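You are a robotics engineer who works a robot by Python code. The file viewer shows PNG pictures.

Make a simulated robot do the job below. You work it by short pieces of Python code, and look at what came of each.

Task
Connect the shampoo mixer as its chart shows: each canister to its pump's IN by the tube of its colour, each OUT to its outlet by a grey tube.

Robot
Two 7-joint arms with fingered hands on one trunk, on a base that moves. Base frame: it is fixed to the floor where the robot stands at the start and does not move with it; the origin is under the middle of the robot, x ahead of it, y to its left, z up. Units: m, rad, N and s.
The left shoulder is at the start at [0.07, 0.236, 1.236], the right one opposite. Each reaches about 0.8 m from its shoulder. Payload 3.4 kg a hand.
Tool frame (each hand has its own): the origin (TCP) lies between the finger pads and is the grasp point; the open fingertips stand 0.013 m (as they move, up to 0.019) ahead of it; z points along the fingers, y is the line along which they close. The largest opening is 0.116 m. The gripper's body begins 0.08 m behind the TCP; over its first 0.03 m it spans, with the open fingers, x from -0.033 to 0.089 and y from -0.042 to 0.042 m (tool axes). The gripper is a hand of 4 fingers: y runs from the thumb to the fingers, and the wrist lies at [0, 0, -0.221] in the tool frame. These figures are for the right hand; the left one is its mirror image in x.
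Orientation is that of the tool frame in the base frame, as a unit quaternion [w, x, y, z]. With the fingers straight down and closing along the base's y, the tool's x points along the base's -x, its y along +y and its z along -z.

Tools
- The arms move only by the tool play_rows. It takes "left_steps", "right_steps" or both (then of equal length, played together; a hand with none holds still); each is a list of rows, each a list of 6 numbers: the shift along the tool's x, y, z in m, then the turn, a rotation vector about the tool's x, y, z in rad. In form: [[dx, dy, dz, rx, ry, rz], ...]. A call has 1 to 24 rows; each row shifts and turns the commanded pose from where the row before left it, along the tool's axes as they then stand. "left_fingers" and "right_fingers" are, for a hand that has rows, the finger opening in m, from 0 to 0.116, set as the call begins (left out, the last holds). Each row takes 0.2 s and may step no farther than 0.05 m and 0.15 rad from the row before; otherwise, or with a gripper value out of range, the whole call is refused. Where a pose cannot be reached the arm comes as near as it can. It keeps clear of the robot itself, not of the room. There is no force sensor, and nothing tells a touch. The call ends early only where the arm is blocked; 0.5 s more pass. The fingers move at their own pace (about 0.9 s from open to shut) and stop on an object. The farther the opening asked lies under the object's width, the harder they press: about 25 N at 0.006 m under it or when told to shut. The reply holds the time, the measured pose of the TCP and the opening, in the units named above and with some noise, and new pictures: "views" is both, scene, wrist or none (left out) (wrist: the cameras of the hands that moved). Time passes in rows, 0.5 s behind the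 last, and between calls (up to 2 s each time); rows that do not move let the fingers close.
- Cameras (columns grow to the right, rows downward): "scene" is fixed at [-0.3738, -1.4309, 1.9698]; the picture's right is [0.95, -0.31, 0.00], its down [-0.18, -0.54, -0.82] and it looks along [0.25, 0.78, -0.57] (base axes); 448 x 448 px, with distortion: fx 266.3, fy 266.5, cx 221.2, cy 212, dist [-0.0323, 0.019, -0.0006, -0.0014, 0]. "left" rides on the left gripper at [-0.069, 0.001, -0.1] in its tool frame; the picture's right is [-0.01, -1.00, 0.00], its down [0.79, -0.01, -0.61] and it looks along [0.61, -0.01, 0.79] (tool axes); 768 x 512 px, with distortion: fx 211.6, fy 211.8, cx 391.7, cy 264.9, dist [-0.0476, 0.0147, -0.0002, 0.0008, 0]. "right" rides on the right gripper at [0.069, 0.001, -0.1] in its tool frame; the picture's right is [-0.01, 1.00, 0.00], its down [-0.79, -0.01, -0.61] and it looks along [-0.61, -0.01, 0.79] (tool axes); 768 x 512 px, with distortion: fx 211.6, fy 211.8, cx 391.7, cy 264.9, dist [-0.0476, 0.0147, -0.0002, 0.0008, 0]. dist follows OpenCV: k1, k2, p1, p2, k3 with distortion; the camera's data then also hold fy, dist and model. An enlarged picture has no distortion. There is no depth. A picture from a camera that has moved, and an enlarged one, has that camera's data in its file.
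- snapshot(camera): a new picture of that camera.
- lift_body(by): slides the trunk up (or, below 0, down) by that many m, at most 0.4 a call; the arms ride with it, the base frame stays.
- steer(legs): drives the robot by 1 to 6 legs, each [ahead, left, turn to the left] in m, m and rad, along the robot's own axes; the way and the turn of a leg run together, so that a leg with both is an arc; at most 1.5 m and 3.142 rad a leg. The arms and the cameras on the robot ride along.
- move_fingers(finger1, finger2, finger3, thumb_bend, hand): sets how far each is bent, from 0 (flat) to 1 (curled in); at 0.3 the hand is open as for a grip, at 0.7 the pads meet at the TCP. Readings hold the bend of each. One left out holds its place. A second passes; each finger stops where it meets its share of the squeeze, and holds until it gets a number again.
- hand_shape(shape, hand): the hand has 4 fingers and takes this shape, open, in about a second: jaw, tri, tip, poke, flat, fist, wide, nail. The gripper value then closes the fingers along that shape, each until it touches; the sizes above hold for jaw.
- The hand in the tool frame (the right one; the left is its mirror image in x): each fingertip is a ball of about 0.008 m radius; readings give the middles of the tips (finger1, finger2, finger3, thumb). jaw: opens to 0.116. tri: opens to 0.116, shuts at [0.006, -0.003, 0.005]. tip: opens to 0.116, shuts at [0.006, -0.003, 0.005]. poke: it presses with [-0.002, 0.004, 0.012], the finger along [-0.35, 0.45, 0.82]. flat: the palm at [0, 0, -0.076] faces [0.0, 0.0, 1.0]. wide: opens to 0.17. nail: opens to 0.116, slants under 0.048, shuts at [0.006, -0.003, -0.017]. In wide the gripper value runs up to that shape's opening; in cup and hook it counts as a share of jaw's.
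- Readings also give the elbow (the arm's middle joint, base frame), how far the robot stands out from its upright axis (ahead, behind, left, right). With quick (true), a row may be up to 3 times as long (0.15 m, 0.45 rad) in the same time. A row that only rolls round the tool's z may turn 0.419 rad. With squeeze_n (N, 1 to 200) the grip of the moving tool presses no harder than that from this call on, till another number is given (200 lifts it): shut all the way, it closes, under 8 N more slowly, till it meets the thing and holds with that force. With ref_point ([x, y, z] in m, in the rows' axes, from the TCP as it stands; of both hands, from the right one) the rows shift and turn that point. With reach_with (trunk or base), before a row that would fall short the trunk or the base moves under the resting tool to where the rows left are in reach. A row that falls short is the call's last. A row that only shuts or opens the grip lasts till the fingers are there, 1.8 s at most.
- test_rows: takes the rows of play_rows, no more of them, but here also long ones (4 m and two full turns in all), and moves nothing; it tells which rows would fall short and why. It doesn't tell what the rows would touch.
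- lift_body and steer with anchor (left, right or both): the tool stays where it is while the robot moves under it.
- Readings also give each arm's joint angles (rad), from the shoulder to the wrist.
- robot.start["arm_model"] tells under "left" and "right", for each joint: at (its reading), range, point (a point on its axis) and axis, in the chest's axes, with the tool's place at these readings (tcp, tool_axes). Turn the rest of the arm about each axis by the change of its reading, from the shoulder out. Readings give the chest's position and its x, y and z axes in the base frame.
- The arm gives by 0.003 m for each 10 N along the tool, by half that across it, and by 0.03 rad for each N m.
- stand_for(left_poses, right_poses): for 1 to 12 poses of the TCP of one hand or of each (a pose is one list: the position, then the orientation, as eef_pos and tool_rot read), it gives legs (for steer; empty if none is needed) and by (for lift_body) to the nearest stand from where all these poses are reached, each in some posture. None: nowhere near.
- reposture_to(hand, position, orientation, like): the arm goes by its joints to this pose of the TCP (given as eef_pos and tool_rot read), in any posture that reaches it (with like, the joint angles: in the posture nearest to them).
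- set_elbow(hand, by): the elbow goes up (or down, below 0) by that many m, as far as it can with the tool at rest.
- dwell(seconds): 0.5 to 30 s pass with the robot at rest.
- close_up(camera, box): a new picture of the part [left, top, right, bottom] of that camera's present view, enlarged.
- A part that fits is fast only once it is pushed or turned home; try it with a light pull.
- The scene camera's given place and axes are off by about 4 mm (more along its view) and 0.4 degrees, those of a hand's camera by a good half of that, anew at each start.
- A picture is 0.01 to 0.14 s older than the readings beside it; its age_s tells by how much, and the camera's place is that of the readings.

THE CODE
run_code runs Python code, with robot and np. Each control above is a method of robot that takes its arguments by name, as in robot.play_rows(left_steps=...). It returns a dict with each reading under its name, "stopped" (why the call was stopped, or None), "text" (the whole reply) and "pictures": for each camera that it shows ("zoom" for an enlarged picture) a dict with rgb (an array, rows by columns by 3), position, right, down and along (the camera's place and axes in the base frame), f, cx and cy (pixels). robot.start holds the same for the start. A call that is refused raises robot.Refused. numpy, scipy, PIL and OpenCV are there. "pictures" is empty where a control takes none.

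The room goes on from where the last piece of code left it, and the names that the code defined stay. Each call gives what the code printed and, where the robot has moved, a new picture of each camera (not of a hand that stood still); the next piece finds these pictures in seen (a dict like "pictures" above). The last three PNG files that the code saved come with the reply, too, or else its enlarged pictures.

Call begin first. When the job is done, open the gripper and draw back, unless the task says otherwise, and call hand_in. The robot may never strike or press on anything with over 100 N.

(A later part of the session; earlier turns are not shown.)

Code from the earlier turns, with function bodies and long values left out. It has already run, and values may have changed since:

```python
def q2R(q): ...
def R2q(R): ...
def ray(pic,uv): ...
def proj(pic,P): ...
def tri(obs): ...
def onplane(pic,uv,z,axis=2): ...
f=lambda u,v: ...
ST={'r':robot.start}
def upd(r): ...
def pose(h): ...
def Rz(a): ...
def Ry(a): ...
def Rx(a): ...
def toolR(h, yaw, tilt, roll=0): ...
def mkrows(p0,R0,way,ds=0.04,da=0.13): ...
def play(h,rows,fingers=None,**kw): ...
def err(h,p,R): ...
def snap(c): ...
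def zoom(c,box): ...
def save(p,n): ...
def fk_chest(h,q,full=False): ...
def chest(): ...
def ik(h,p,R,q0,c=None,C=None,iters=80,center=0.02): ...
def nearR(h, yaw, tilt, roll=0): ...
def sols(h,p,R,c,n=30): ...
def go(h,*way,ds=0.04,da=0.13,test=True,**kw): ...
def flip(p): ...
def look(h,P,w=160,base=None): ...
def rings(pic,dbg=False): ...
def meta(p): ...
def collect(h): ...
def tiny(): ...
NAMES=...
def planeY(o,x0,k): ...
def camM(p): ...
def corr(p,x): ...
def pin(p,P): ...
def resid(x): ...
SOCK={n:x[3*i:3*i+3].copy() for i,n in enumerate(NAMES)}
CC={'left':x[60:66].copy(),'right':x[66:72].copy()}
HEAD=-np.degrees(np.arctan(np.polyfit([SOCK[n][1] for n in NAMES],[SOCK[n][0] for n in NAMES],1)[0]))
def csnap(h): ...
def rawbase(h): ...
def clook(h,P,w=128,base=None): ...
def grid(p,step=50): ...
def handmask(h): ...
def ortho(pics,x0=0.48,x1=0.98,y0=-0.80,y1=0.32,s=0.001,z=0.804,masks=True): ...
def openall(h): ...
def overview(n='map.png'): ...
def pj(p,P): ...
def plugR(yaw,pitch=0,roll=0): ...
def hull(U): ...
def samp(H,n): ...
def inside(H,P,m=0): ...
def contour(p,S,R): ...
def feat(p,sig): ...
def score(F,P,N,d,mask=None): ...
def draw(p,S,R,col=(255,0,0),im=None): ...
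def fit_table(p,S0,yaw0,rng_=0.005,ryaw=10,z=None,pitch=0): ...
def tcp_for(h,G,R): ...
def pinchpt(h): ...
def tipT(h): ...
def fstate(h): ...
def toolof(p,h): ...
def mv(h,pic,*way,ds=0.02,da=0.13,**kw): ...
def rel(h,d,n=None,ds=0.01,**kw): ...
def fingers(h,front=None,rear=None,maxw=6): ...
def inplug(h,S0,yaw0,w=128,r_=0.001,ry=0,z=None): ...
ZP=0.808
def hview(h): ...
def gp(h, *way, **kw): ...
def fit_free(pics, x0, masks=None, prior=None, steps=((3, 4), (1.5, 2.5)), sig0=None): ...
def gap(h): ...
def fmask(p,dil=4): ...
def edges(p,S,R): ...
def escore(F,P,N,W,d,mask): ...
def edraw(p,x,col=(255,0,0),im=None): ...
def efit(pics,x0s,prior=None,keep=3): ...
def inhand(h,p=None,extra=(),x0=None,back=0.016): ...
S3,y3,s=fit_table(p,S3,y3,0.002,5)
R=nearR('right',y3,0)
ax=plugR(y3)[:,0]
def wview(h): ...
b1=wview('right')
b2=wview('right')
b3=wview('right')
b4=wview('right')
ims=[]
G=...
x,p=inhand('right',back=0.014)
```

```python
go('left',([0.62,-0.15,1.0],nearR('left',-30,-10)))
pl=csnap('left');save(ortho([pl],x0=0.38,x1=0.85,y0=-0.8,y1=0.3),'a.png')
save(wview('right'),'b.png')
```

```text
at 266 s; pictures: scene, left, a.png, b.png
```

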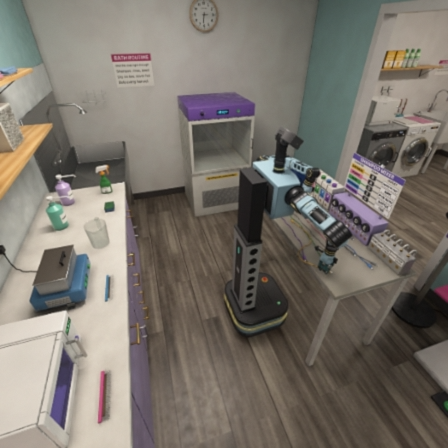

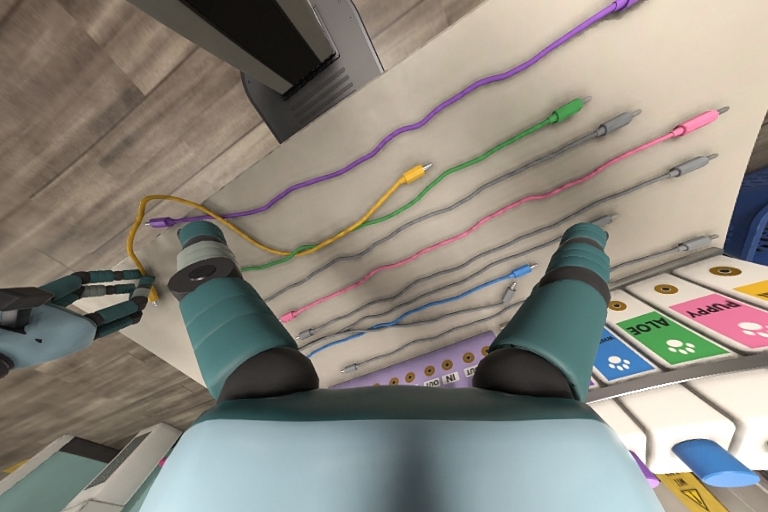

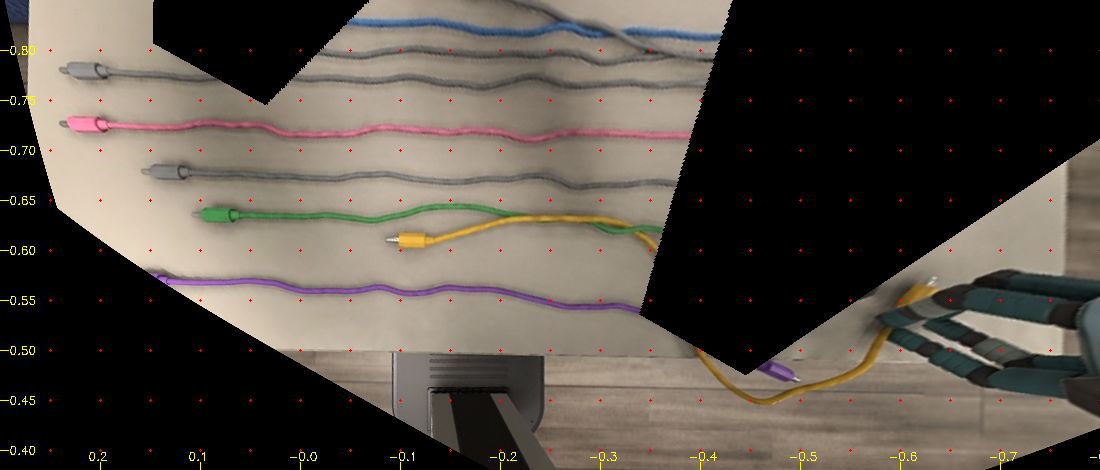

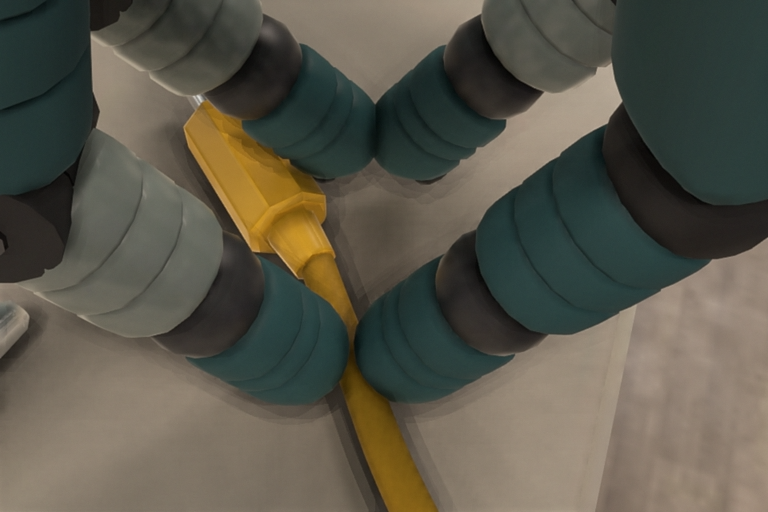

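```python
gp('right',([0.54,-0.63,0.83],-80,0),([0.535,-0.67,0.835],-95,0),ds=0.006,da=0.05)
upd(robot.dwell(seconds=0.5));fstate('right')
o1=ortho([csnap('left')],x0=0.40,x1=0.70,y0=-0.8,y1=-0.1,masks=False)
gp('right',([0.53,-0.715,0.83],-100,0),ds=0.006,da=0.05)
upd(robot.dwell(seconds=0.5));fstate('right')
o2=ortho([csnap('left')],x0=0.40,x1=0.70,y0=-0.8,y1=-0.1,masks=False)
save(np.vstack([o1,o2]),'a.png')
```

```text
right bend [0.68, 0.72, 0.71, 0.7] tips [[0.0193, 0.0099, 0.0057], [-0.0191, 0.0045, 0.0029], [-0.0188, -0.0061, 0.0022], [0.0183, -0.0052, 0.0061]]
right bend [0.68, 0.72, 0.71, 0.7] tips [[0.0193, 0.0099, 0.0057], [-0.0191, 0.0045, 0.0029], [-0.0188, -0.0061, 0.0022], [0.0183, -0.0052, 0.0061]]
at 272 s; pictures: scene, right, a.png
```

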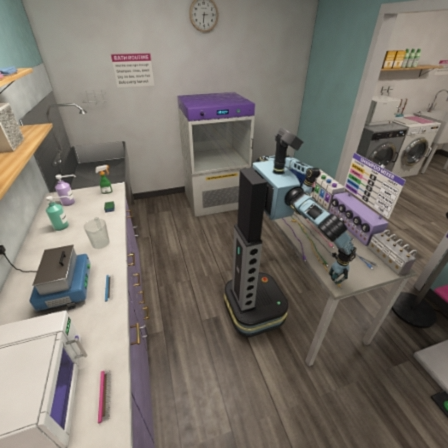

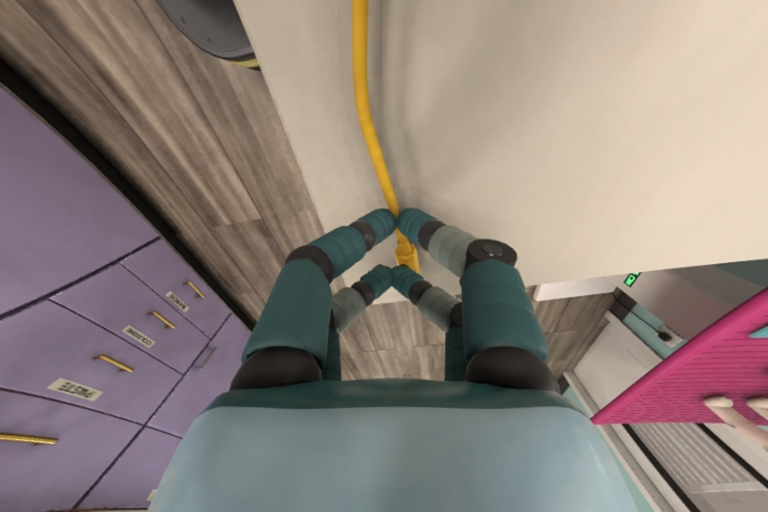

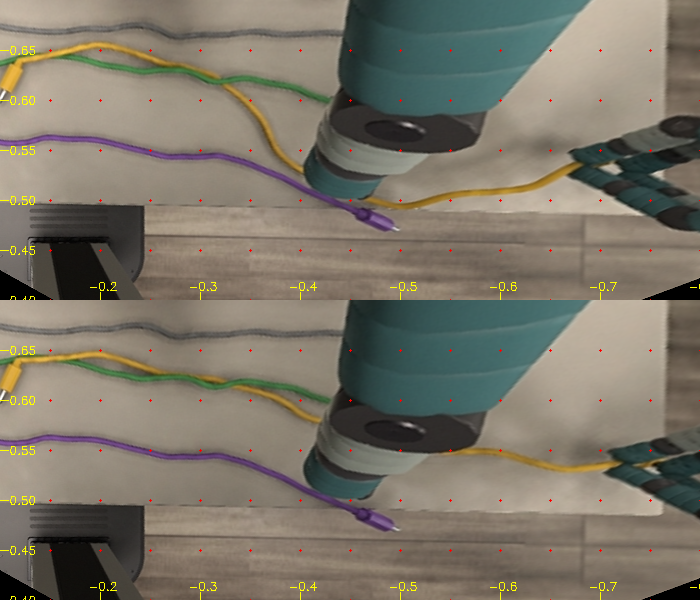

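```python
gp('right',([0.535,-0.70,0.813],-100,0),ds=0.005,da=0.05)
play('right',[[0]*6]*4,fingers=0.03)
rel('right',[0,0,0.06],ds=0.015)
gp('right',([0.58,-0.52,0.93],-90,0),ds=0.03)
gp('right',([0.53,-0.49,0.90],-105,0),ds=0.03)
upd(robot.dwell(seconds=0.5));print(ST['r']['right_joint angles'])
p=clook('right',[0.50,-0.45,0.805],260);save(grid(p),'a.png')
```

```text
Traceback (most recent call last):
  File "code40", line 5, in <module>
    gp('right',([0.58,-0.52,0.93],-90,0),ds=0.03)
    ~~^^^^^^^^^^^^^^^^^^^^^^^^^^^^^^^^^^^^^^^^^^^
  File "code26", line 7, in gp
    return go(h,*W,**kw)
  File "code11", line 7, in go
    raise RuntimeError(t)
RuntimeError: right hand would fall short: row 5, 6, 7 (row 5: joint 4 at its end (1 is at the shoulder); short by 0.019 m and 0.017 rad; the last pose is in reach with the trunk moved by 0.05 m; with reach_with the robot looks for a place from which the rows are in reach)
right fingertips at the last pose, as now bent (base frame): [[0.603, -0.481, 0.932], [0.603, -0.519, 0.933], [0.557, -0.519, 0.931], [0.556, -0.482, 0.932]]
at 278 s; pictures: scene, right
```

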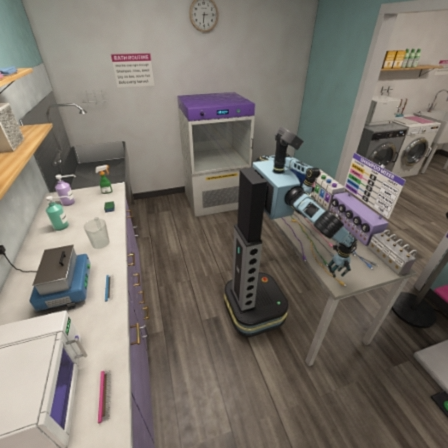

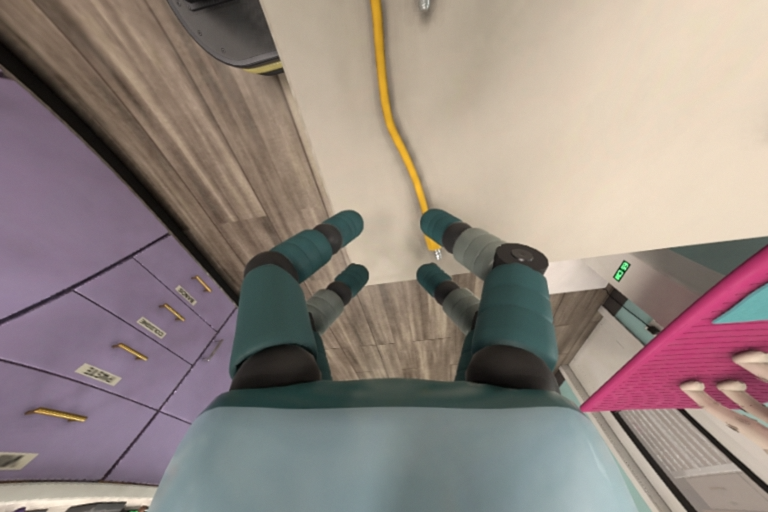

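```python
r=upd(robot.lift_body(by=0.10));print(r['chest position'],r['right_eef_pos'],r['left_eef_pos'])
gp('right',([0.53,-0.55,0.90],-110,0),([0.50,-0.48,0.87],-115,0),ds=0.03)
upd(robot.dwell(seconds=0.5));print(ST['r']['right_joint angles'])
p=clook('right',[0.485,-0.465,0.805],170);save(grid(p),'a.png')
pl=clook('left',[0.485,-0.465,0.805],128);save(grid(pl),'b.png')
```

```text
[0.305, -0.2442, 1.3347] [0.5384, -0.6829, 0.9775] [0.6207, -0.1507, 1.0981]
[0.559, 1.213, -1.616, 2.363, 0.555, -1.201, 1.806]
at 283 s; pictures: scene, right, left, a.png, b.png
```

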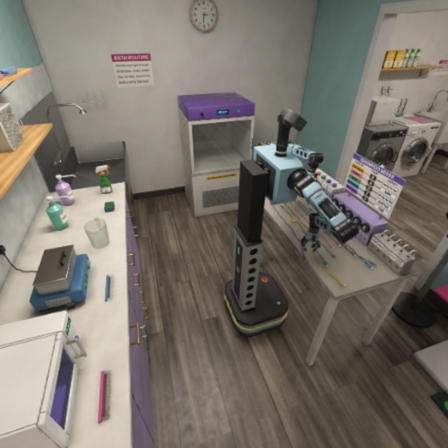

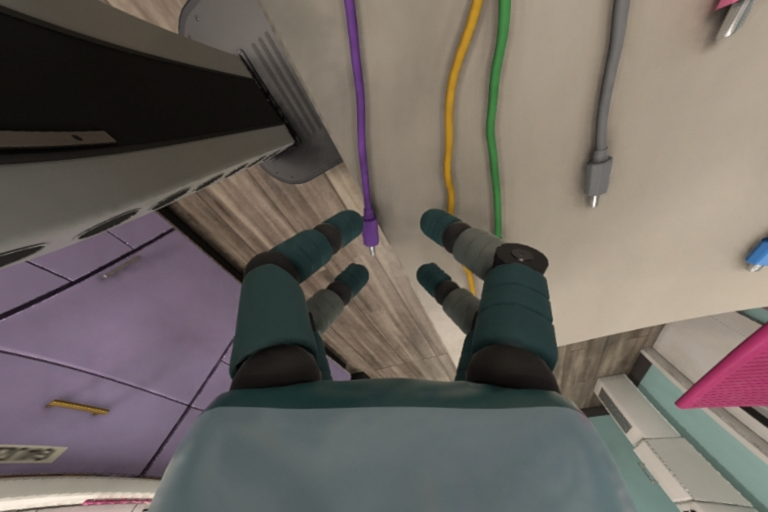

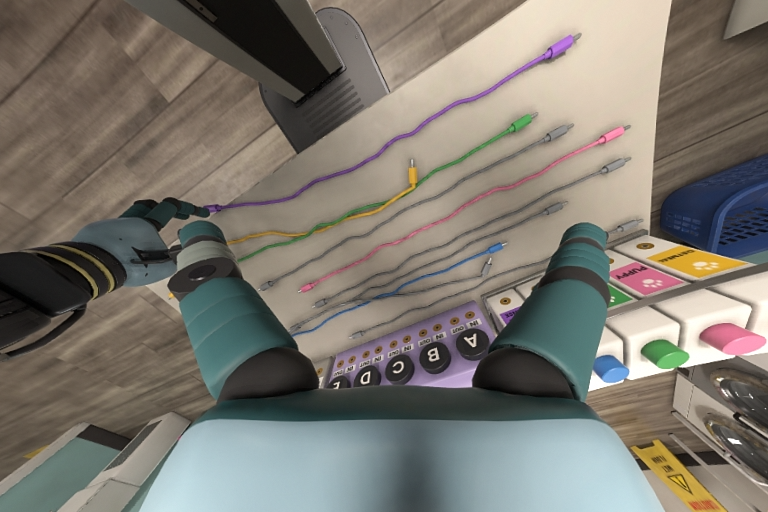

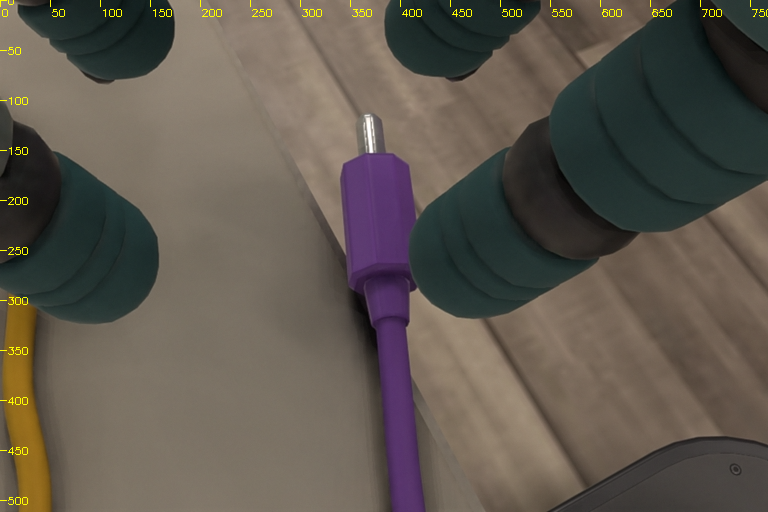

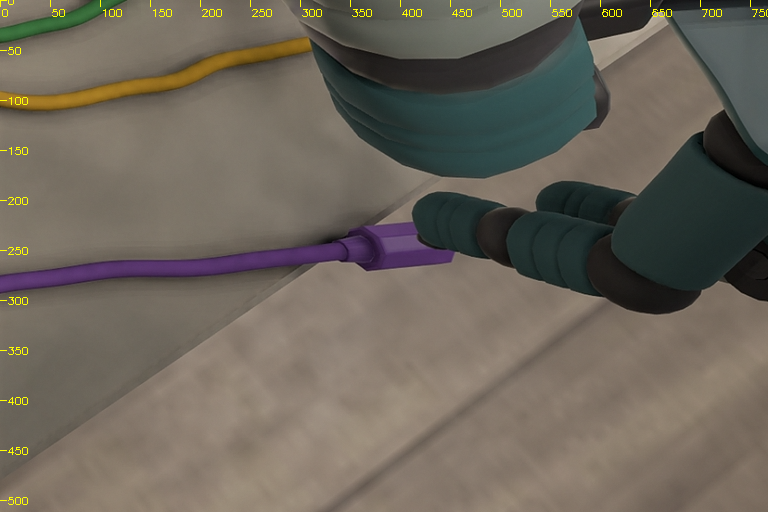

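```python
def fwd(h,R): return R[:,0]*(1 if h=='left' else -1)
def jaw(h,w,wait=1.0,**kw):
    r=play(h,[[0]*6]*2,fingers=w,**kw)
    for i in range(6):
        t0=np.array(r[h+'_fingertips']);r=upd(robot.dwell(seconds=0.5))
        if np.abs(np.array(r[h+'_fingertips'])-t0).max()<0.0008: break
    return r
def hover(h,S0,yaw0,back=0.016,r_=0.004,ry=10,z=None,hz=0.024,name='a.png',pre=()):
    z=ZP if z is None else z
    ax=plugR(yaw0)[:,0];G=np.array([S0[0],S0[1],z+hz])-back*ax
    gp(h,*pre,(G,yaw0,0),ds=0.02);upd(robot.dwell(seconds=0.5))
    S0=np.array([S0[0],S0[1],z]);p=clook(h,S0-0.013*ax,150);S,y,s=fit_table(p,S0,yaw0,r_,ry,z=z)
    print('plug',S,round(y,1),'score %.2f'%s,'shift',S-S0)
    if name: save(draw(p,S,plugR(y)),name)
    return p,S,y
HELD={}
def grab(h,p,S,y,back=0.016,sq=10,zc=0.8085,lift=0.008,name='b.png'):
    R=nearR(h,y,0);ax=plugR(y)[:,0];G=S-back*ax;G[2]=zc
    mv(h,p,(tcp_for(h,G+[0,0,0.012],R),R),(tcp_for(h,G,R),R),ds=0.005);upd(robot.dwell(seconds=0.5))
    b1=wview(h);z1=toolof(b1,h)[0][2]
    jaw(h,0.0,squeeze_n=sq);b2=wview(h);z2=toolof(b2,h)[0][2];fstate(h)
    rel(h,[0,0,lift],ds=0.004);upd(robot.dwell(seconds=0.5));b3=wview(h);fstate(h);print('tcp z',round(z1,4),round(z2,4))
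    HELD[h]=dict(back=back)
    if name: save(np.hstack([b['rgb'][:,224:544] for b in (b1,b2,b3)]),name)
S0=onplane(p,(372,176),0.807);S1=onplane(p,(383,280),0.807);yw=np.degrees(np.arctan2(*(S0-S1)[[1,0]]));print(S0,yw)
jaw('right',0.028)
p,S,y=hover('right',S0,yw,z=0.807)
print(fit_free([p,pl],np.r_[S,y,0,0]))
```

```text
[ 0.4786 -0.4801  0.807 ] -113.65632988073948
plug [ 0.4779 -0.4817  0.807 ] -114.3 score 0.66 shift [-0.0008 -0.0016  0.    ]
(array([   0.4793,   -0.4789,    0.8087, -114.0786,  -11.8808,    3.9025]), np.float64(0.6318473815917969))
at 286 s; pictures: scene, right, a.png
```

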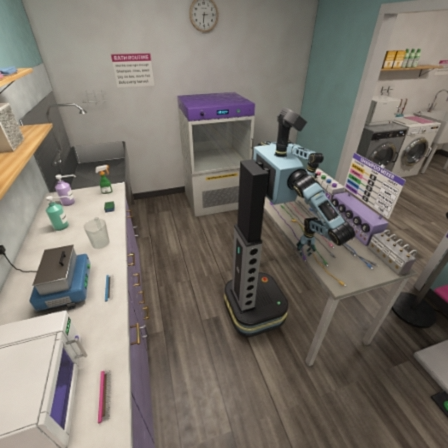

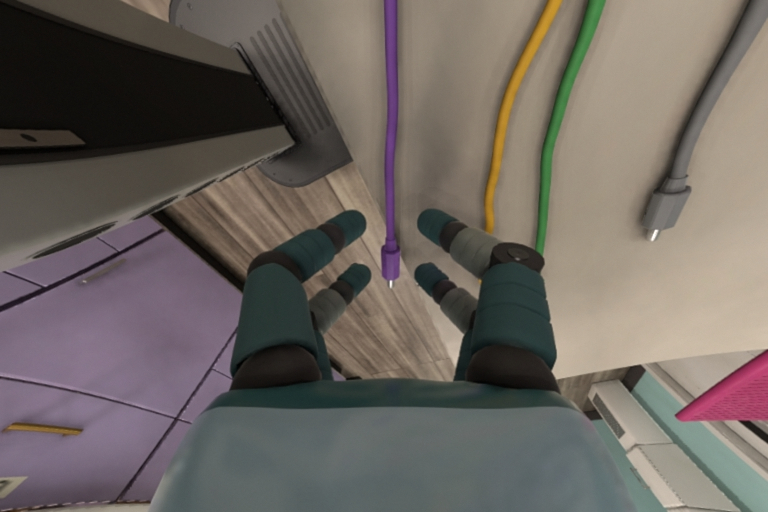

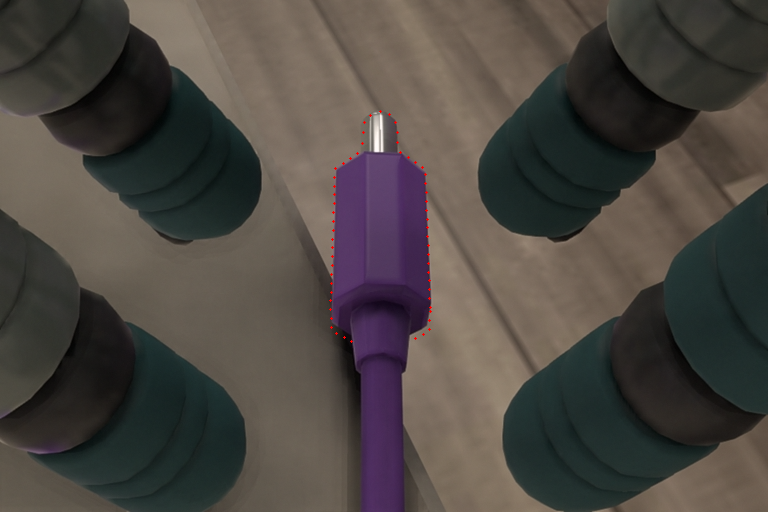

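```python
grab('right',p,S,y,back=0.019)
```

```text
right bend [0.72, 0.66, 0.68, 0.67] tips [[0.0189, 0.0049, 0.0042], [-0.0186, 0.0138, 0.0039], [-0.0186, -0.0109, 0.0049], [0.0178, -0.0123, 0.0043]]
right bend [0.72, 0.66, 0.68, 0.67] tips [[0.0189, 0.0049, 0.0042], [-0.0186, 0.0138, 0.0039], [-0.0186, -0.0109, 0.0049], [0.0178, -0.0123, 0.0043]]
tcp z 0.813 0.8136
at 292 s; pictures: scene, right, b.png
```

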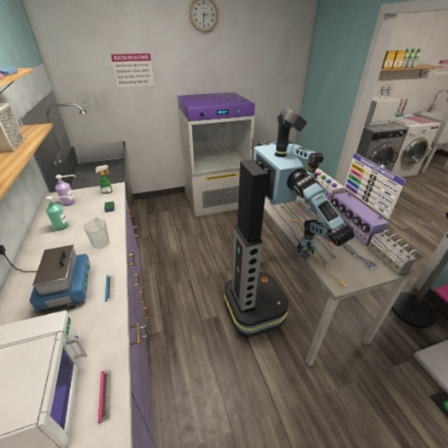

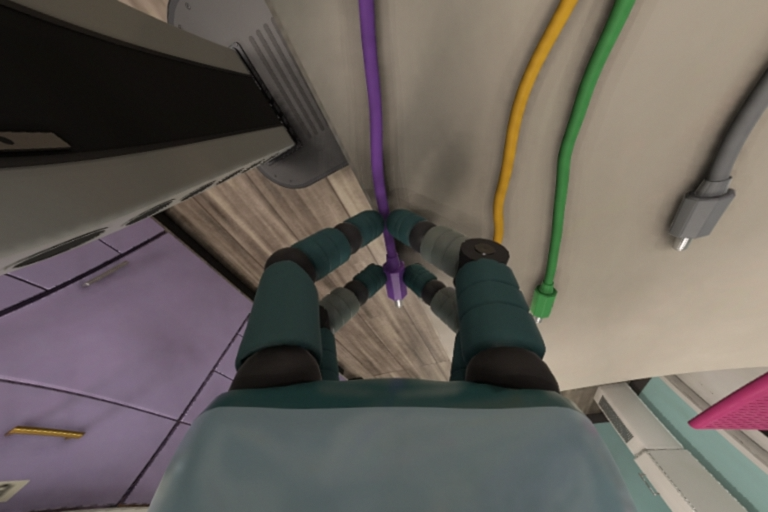

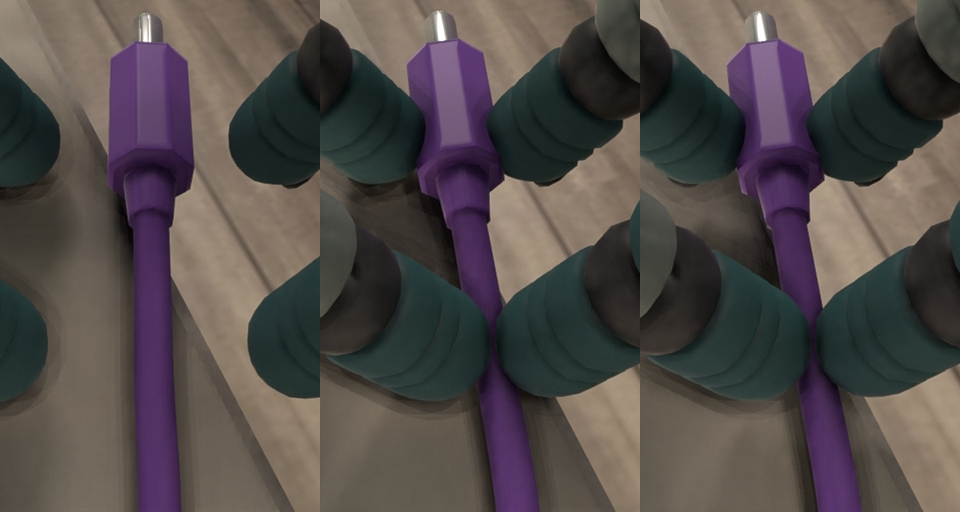

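```python
ims=[]
for G,yw in [([0.50,-0.474,0.822],-105),([0.528,-0.478,0.822],-95),([0.528,-0.478,0.8115],-95)]:
    gp('right',(G,yw,0),ds=0.005,da=0.05);upd(robot.dwell(seconds=0.5));fstate('right');ims.append(wview('right'))
jaw('right',0.028);ims.append(wview('right'))
rel('right',[0,0,0.06],ds=0.015)
save(np.hstack([b['rgb'][:,240:520] for b in ims]),'a.png')
gp('right',([0.70,-0.55,0.98],-45,0),ds=0.04)
r=upd(robot.lift_body(by=-0.06))
go('right',([0.72,-0.50,1.06],nearR('right',0,-8)));go('left',([0.72,-0.0,1.06],nearR('left',0,-8)))
ps=overview()
```

```text
right bend [0.72, 0.66, 0.68, 0.67] tips [[0.0189, 0.0049, 0.0042], [-0.0186, 0.0138, 0.0039], [-0.0186, -0.0109, 0.0049], [0.0178, -0.0123, 0.0043]]
right bend [0.72, 0.66, 0.68, 0.67] tips [[0.0189, 0.0049, 0.0042], [-0.0186, 0.0138, 0.0039], [-0.0186, -0.0109, 0.0049], [0.0178, -0.0123, 0.0043]]
right bend [0.72, 0.66, 0.68, 0.67] tips [[0.0189, 0.0049, 0.0042], [-0.0186, 0.0138, 0.0039], [-0.0186, -0.0109, 0.0049], [0.0178, -0.0123, 0.0043]]
go err (array([0.001 , 0.0033, 0.0015]), array([ 0.1679, -0.1936,  0.4393]))
at 308 s; pictures: scene, right, left, a.png, map.png
```

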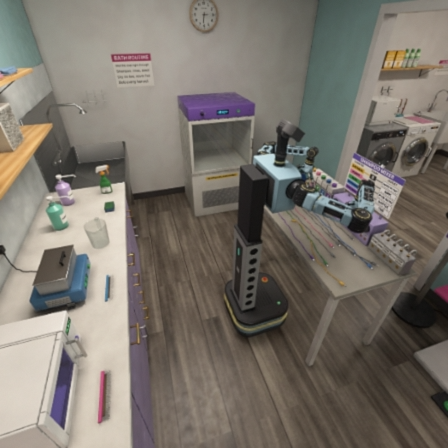

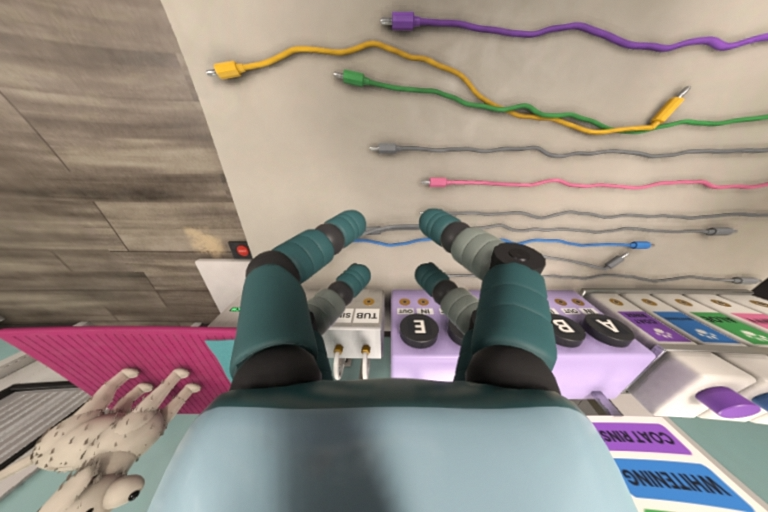

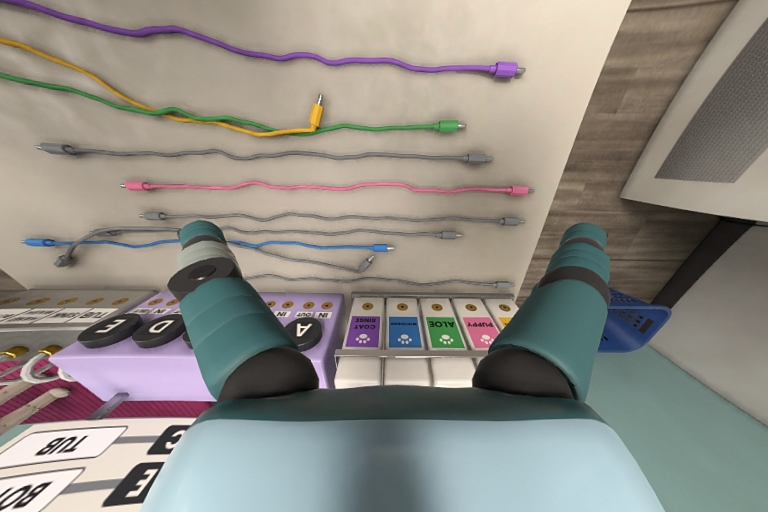

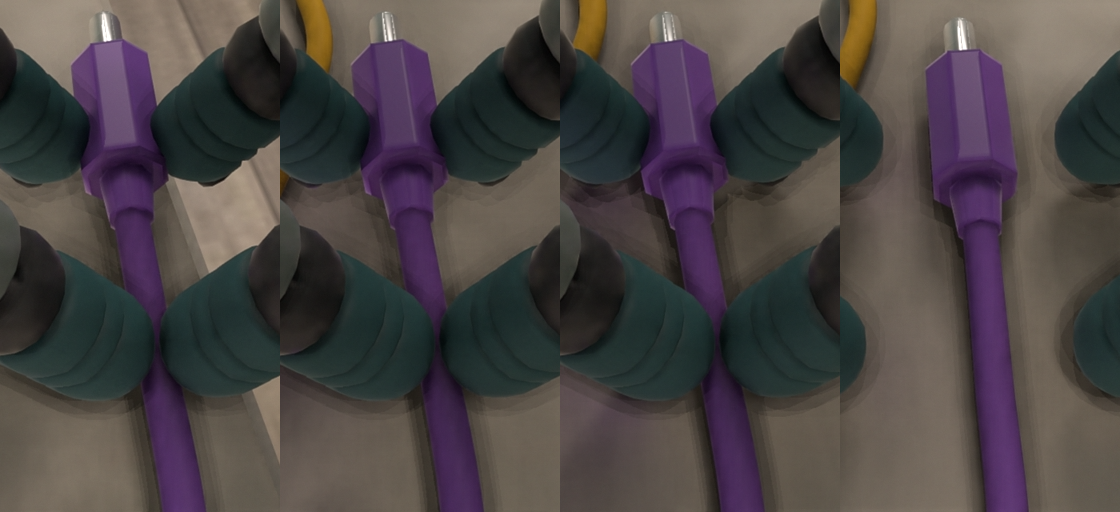

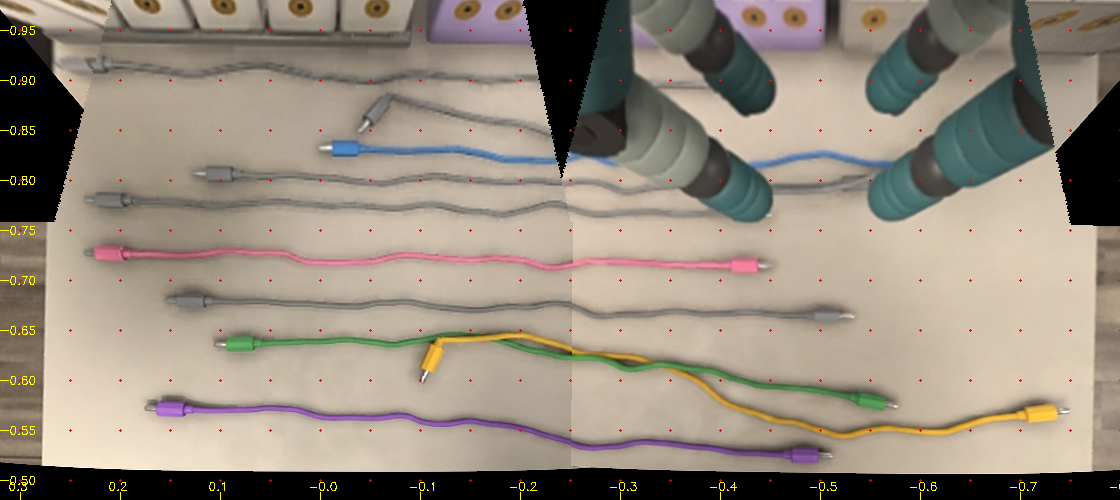

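```python
b=corr(snap('right'),CC['right']);pt,Rt=toolof(flip(b),'right')
def toolpt(uv,xp):
    v=Rt.T@ray(b,uv);o=Rt.T@(b['position']-pt);return o+v*(xp-o[0])/v[0]
print('tip',toolpt((435,222),0.019),'DIP',toolpt((455,237),0.019),'PIP',toolpt((516,258),0.029),'PIPout',toolpt((547,258),0.029),'base',toolpt((512,385),0.019),'baseout',toolpt((558,385),0.019))
fstate('right')
z=clook('left',[0.865,-0.06,0.805],128);save(z,'a.png')
```

```text
tip [0.019  0.0248 0.004 ] DIP [ 0.019   0.0318 -0.0123] PIP [ 0.029   0.0434 -0.0439] PIPout [ 0.029   0.0541 -0.044 ] base [ 0.019   0.0291 -0.0804] baseout [ 0.019   0.0399 -0.0806]
right bend [0.6, 0.6, 0.6, 0.61] tips [[0.0195, 0.0223, 0.0047], [-0.0194, 0.0224, 0.0052], [-0.0194, -0.022, 0.005], [0.0184, -0.0219, 0.0051]]
at 308 s; pictures: a.png
```

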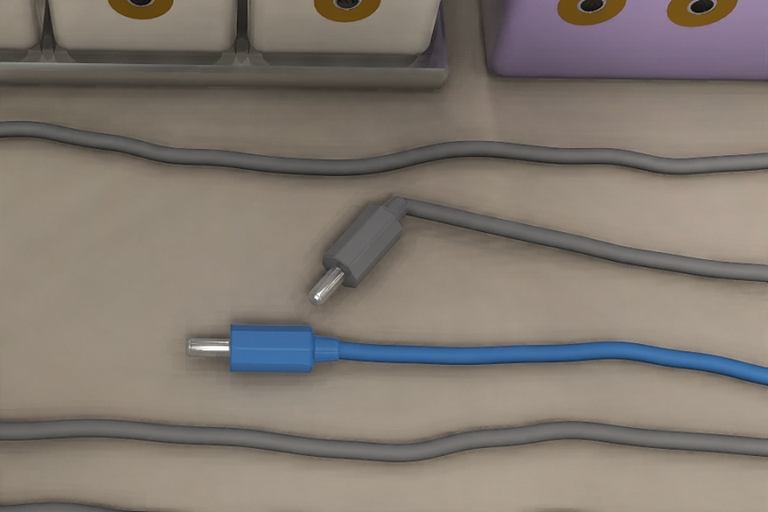

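```python
UH=plugR(HEAD)[:,0];VH=plugR(HEAD)[:,1];O0=SOCK['Ci'].copy();O0[2]=0
def uvz(P): P=np.atleast_2d(P)-O0;return np.c_[P@UH,P@VH,P[:,2]]
PUMPV=[uvz((SOCK[k+'i']+SOCK[k+'o'])/2)[0,1] for k in 'ABCDE']
def fing_pts(b):
    bs=[0,0.3,0.6,0.7]
    tip=[np.interp(b,bs,[0.092,0.066,0.022,0.008]),np.interp(b,bs,[-0.011,0.005,0.005,0.005])]
    dip=[np.interp(b,bs,[0.083,0.061,0.032,0.021]),np.interp(b,bs,[-0.028,-0.015,-0.012,-0.011])]
    pip=[np.interp(b,bs,[0.064,0.053,0.044,0.038]),np.interp(b,bs,[-0.052,-0.046,-0.044,-0.042])]
    K=np.array([tip+[0.008],dip+[0.009],pip+[0.0125],[0.029,-0.08,0.012]])
    return np.array([K[i]+(K[i+1]-K[i])*t for i in range(3) for t in np.linspace(0,1,5)])
def handpts(h,front=0.67,rear=0.67):
    s=1 if h=='right' else -1;out=[]
    for xx,b in ((-0.019*s,front),(0.019*s,rear)):
        for y_,z_,r_ in fing_pts(b):
            out+=[[xx,y_,z_,r_],[xx,-y_,z_,r_]]
    for xx in (-0.028,0.028):
        for y_ in np.linspace(-0.037,0.037,6):
            for z_ in (-0.081,-0.1,-0.12): out.append([xx,y_,z_,0.005])
    out.append([0.072*s,0,-0.1,0.024])
    for z_ in (-0.16,-0.19,-0.22,-0.25): out.append([0,0,z_,0.042])
    return np.array(out)
def clear(h,G,R,front=0.67,rear=0.67):
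    H=handpts(h,front,rear);W=uvz(tcp_for(h,G,R)+H[:,:3]@R.T);r_=H[:,3];res={}
    def box(u0,v0,v1,z0,z1):
        d=np.c_[np.maximum(u0-W[:,0],0),np.maximum(np.maximum(v0-W[:,1],W[:,1]-v1),0),np.maximum(np.maximum(z0-W[:,2],W[:,2]-z1),0)]
        return (np.linalg.norm(d,axis=1)-r_).min()
    res['mixer']=box(0,-0.225,0.19,0,0.98);res['outlet']=min(box(0,-0.49,-0.235,0,0.92),box(0.012,-0.49,-0.235,0,0.98));res['canister']=box(0,0.2,0.545,0,1.0)
    res['rail']=min(box(-0.009,0.195,0.55,0.905,0.94),box(-0.009,0.195,0.55,0,0.815))
    res['pump']=min((np.hypot(np.maximum(-0.0168-W[:,0],0),np.maximum(np.hypot(W[:,1]-v,W[:,2]-0.926)-0.031,0))-r_).min() for v in PUMPV)
    k=min(res,key=res.get);return k,round(res[k],4)
print(uvz(np.array([SOCK[n] for n in NAMES]))[:,1])
for t in (0,3,5,8,10,12):
    print(t,[clear('right',SOCK[n]-0.019*UH+[0,0,0.002],nearR('right',HEAD,t)) for n in ('Eo','hand','aloe')])
go('right',([0.78,-0.58,0.95],nearR('right',-40,0)))
p=clook('right',[0.86,-0.66,ZP],128);save(grid(p),'a.png')
```

```text
[ 0.5063  0.4386  0.3708  0.3031  0.2353  0.1556  0.1197  0.0778  0.0419  0.     -0.036  -0.0778 -0.1138 -0.1557 -0.1916 -0.2615 -0.3094 -0.3574 -0.4054
 -0.4534]
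0 [('pump', np.float64(-0.0101)), ('outlet', np.float64(0.0065)), ('rail', np.float64(-0.0041))]
3 [('pump', np.float64(-0.0071)), ('outlet', np.float64(0.0089)), ('rail', np.float64(0.0004))]
5 [('pump', np.float64(-0.0052)), ('outlet', np.float64(0.0106)), ('rail', np.float64(0.0025))]
8 [('pump', np.float64(-0.0022)), ('outlet', np.float64(0.0109)), ('rail', np.float64(0.0055))]
10 [('pump', np.float64(-0.0003)), ('outlet', np.float64(0.0109)), ('rail', np.float64(0.0075))]
12 [('pump', np.float64(0.0017)), ('outlet', np.float64(0.0109)), ('rail', np.float64(0.0094))]
at 310 s; pictures: scene, right, a.png
```

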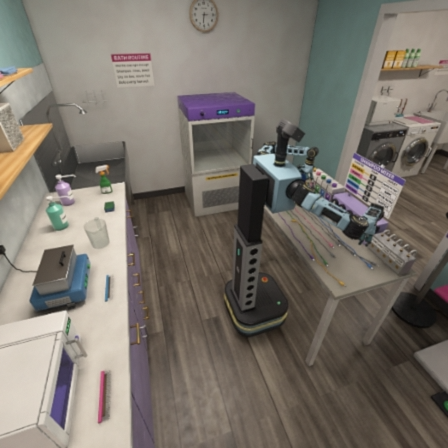

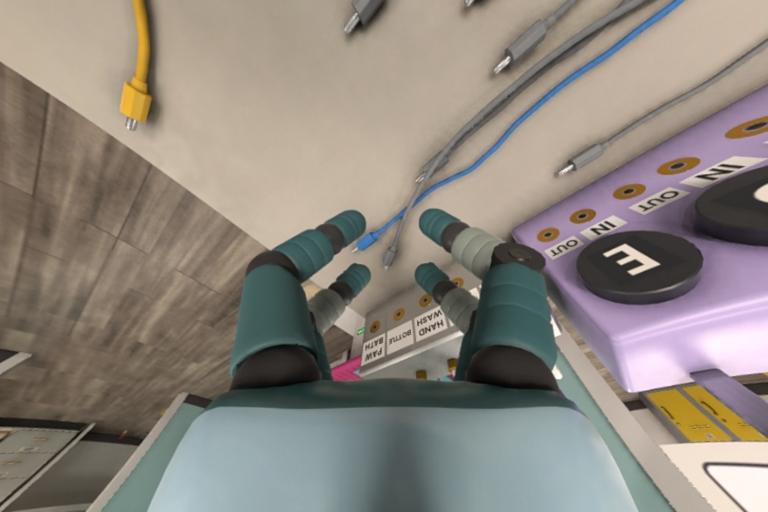

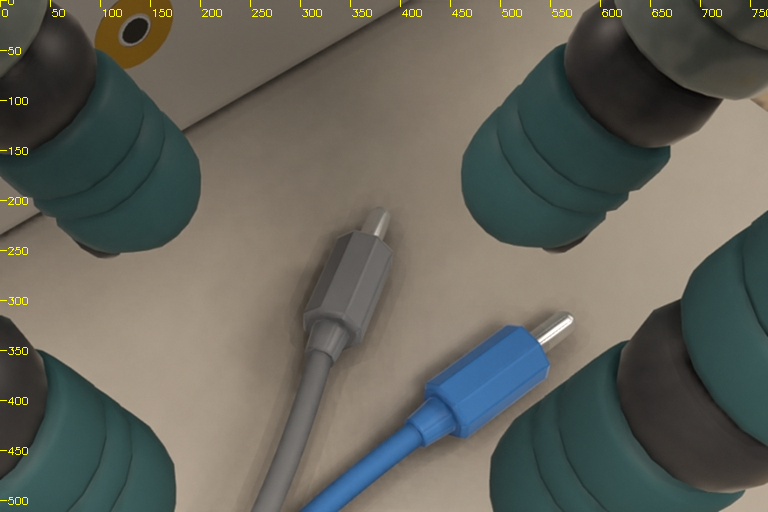

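```python
def click(p,sh,re,z=None):
    z=ZP if z is None else z
    a=onplane(p,sh,z);b=onplane(p,re,z);return a,float(np.degrees(np.arctan2(a[1]-b[1],a[0]-b[0])))
S0,yw=click(p,(366,246),(331,325));print(S0,yw,clear('right',S0-0.018*plugR(yw)[:,0],nearR('right',yw,0),0.6,0.6))
fingers('right',0.61,0.65)
p,S,y=hover('right',S0,yw,back=0.018,pre=[([0.83,-0.63,0.88],-55,0)])
print(clear('right',S-0.018*plugR(y)[:,0],nearR('right',y,0),0.6,0.6))
```

```text
[ 0.8647 -0.6595  0.808 ] -60.66637278622504 ('outlet', np.float64(0.0181))
plug [ 0.863  -0.6594  0.808 ] -58.7 score 0.44 shift [-0.0017  0.0001  0.    ]
('outlet', np.float64(0.0212))
at 314 s; pictures: scene, right, a.png
```

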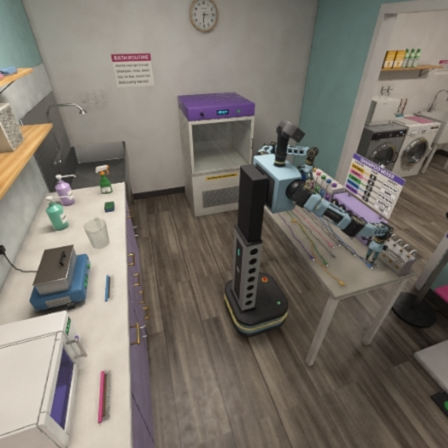

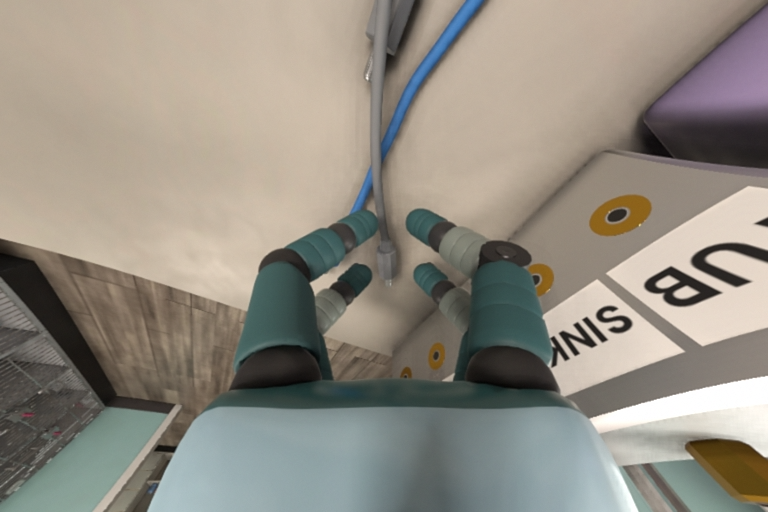

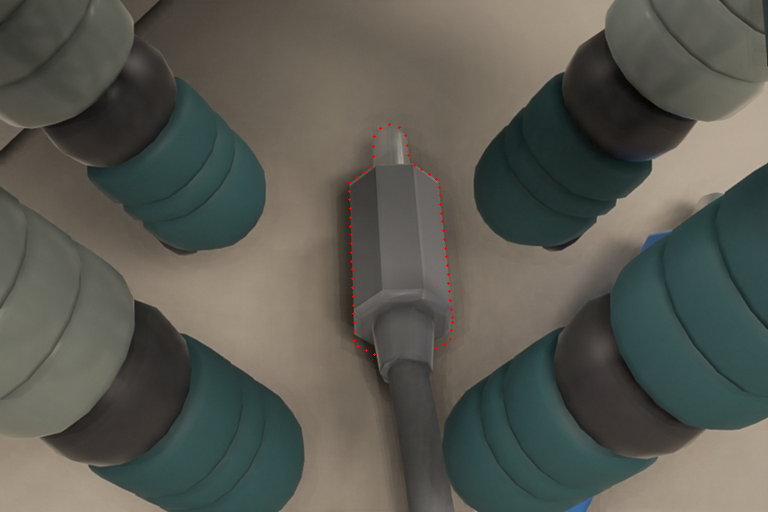

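```python
def grab(h,p,S,y,back=0.016,sq=10,zc=0.8085,lift=0.008,name='b.png',dy=0):
    R=nearR(h,y+dy,0);ax=plugR(y)[:,0];G=S-back*ax;G[2]=zc
    mv(h,p,(tcp_for(h,G+[0,0,0.012],R),R),(tcp_for(h,G,R),R),ds=0.005);upd(robot.dwell(seconds=0.5))
    b1=wview(h);z1=toolof(b1,h)[0][2]
    jaw(h,0.0,squeeze_n=sq);b2=wview(h);z2=toolof(b2,h)[0][2];fstate(h)
    rel(h,[0,0,lift],ds=0.004);upd(robot.dwell(seconds=0.5));b3=wview(h);fstate(h);print('tcp z',round(z1,4),round(z2,4))
    HELD[h]=dict(back=back)
    if name: save(np.hstack([b['rgb'][:,224:544] for b in (b1,b2,b3)]),name)
grab('right',p,S,y,back=0.018,dy=3)
```

```text
right bend [0.71, 0.68, 0.67, 0.65] tips [[0.019, 0.0055, 0.0053], [-0.0188, 0.0115, 0.0052], [-0.0191, -0.0122, 0.0046], [0.0181, -0.0141, 0.0042]]
right bend [0.71, 0.69, 0.68, 0.66] tips [[0.019, 0.0055, 0.0053], [-0.0192, 0.0099, 0.0043], [-0.019, -0.012, 0.0037], [0.0185, -0.0137, 0.0052]]
tcp z 0.8171 0.8169
at 320 s; pictures: scene, right, b.png
```

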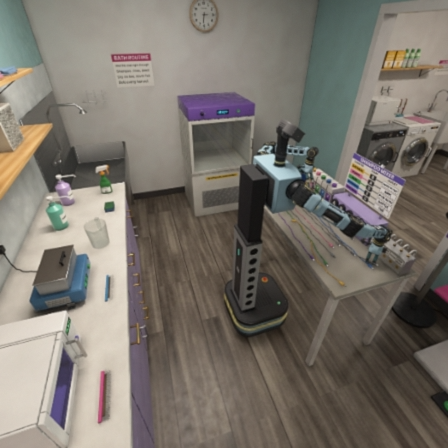

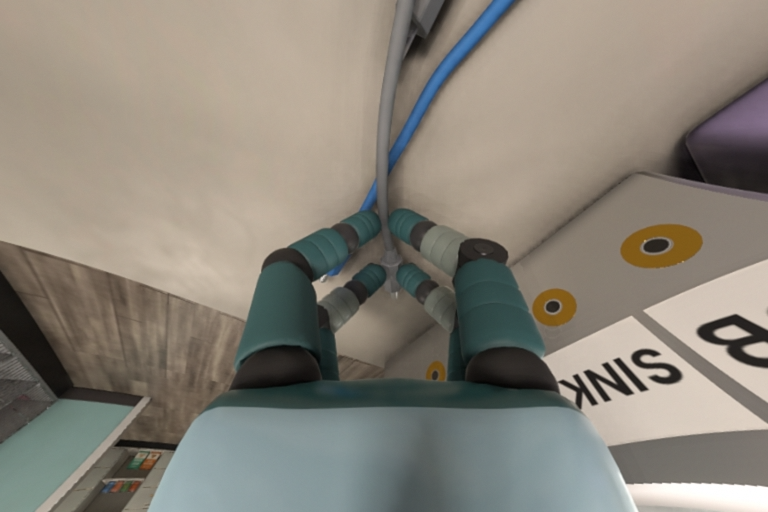

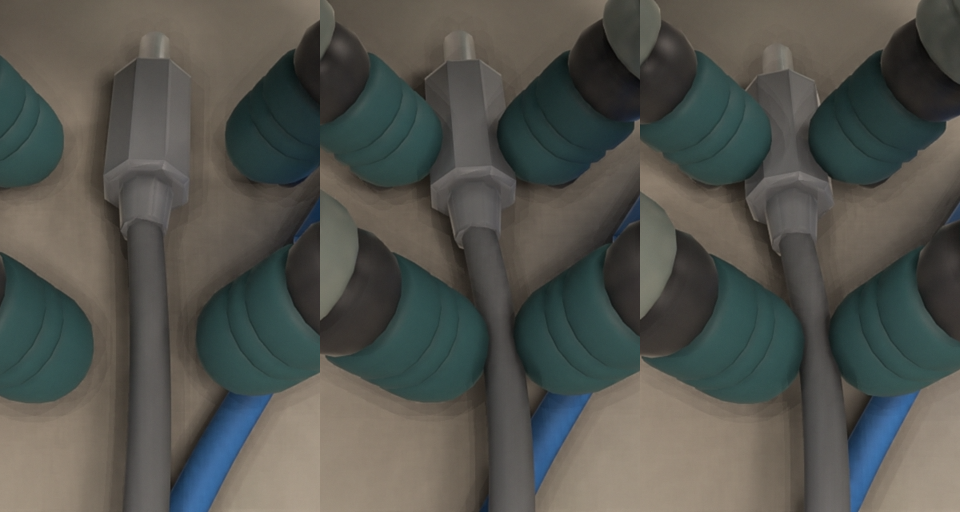

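```python
print(clear('right',[0.874,-0.635,0.81],nearR('right',-48,0),0.6,0.6))
gp('right',([0.874,-0.635,0.819],-48,0),([0.874,-0.635,0.813],-48,0),ds=0.005,da=0.05);fstate('right')
fingers('right',0.61,0.63)
rel('right',[0,0,0.02]);upd(robot.dwell(seconds=0.5))
p=clook('right',[0.875,-0.635,ZP],170);save(grid(p),'a.png')
```

```text
('outlet', np.float64(0.006))
go err (array([-0.0002,  0.0003,  0.004 ]), array([-0.4539, -0.1742, -0.4137]))
right bend [0.71, 0.72, 0.71, 0.66] tips [[0.0192, 0.0064, 0.0055], [-0.0191, 0.0057, 0.0028], [-0.0189, -0.0086, 0.002], [0.0185, -0.0137, 0.0052]]
at 326 s; pictures: scene, right, a.png
```

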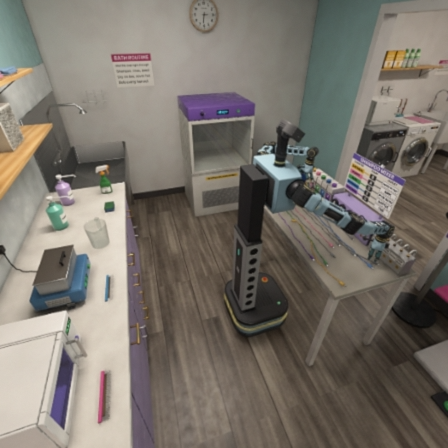

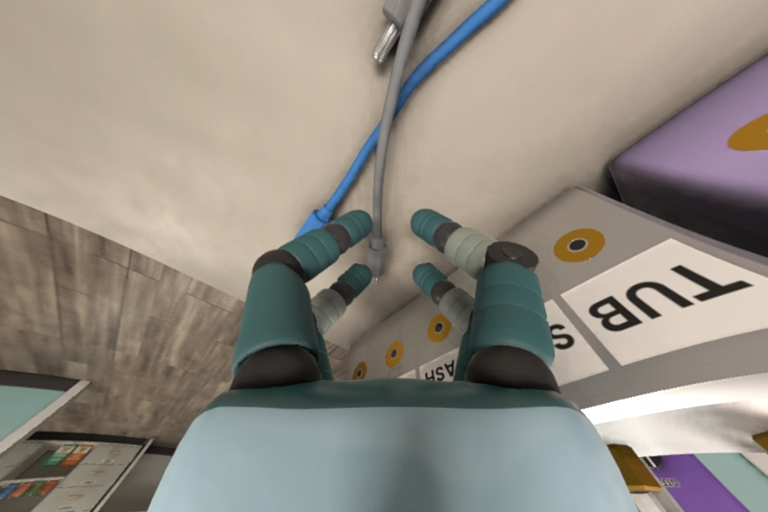

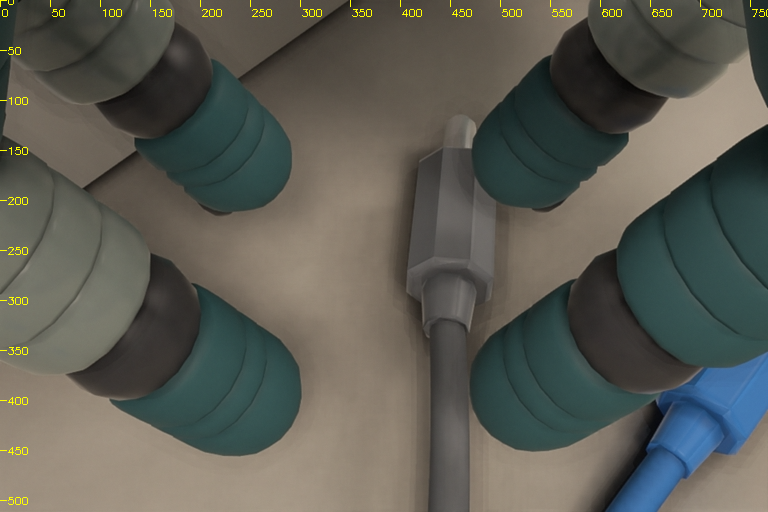

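```python
S0,yw=click(p,(458,172),(449,282));print(S0,yw,clear('right',S0-0.018*plugR(yw)[:,0],nearR('right',yw,0),0.6,0.6))
fingers('right',0.61,0.645)
p,S,y=hover('right',S0,yw,back=0.018,r_=0.003)
print(clear('right',S-0.018*plugR(y)[:,0],nearR('right',y,0),0.6,0.6))
grab('right',p,S,y,back=0.017,zc=0.808)
```

```text
[ 0.8764 -0.6578  0.808 ] -55.11997879290012 ('outlet', np.float64(0.0102))
plug [ 0.8754 -0.6555  0.808 ] -54.5 score 0.41 shift [-0.001   0.0023  0.    ]
('outlet', np.float64(0.0117))
right bend [0.69, 0.68, 0.66, 0.7] tips [[0.0186, 0.0099, 0.0061], [-0.018, 0.0123, 0.0051], [-0.0188, -0.0128, 0.0051], [0.0179, -0.0089, 0.0057]]
right bend [0.69, 0.68, 0.66, 0.7] tips [[0.0186, 0.0099, 0.0061], [-0.018, 0.0123, 0.0051], [-0.0188, -0.0128, 0.0051], [0.0179, -0.0089, 0.0057]]
tcp z 0.8139 0.8151
at 336 s; pictures: scene, right, a.png, b.png
```

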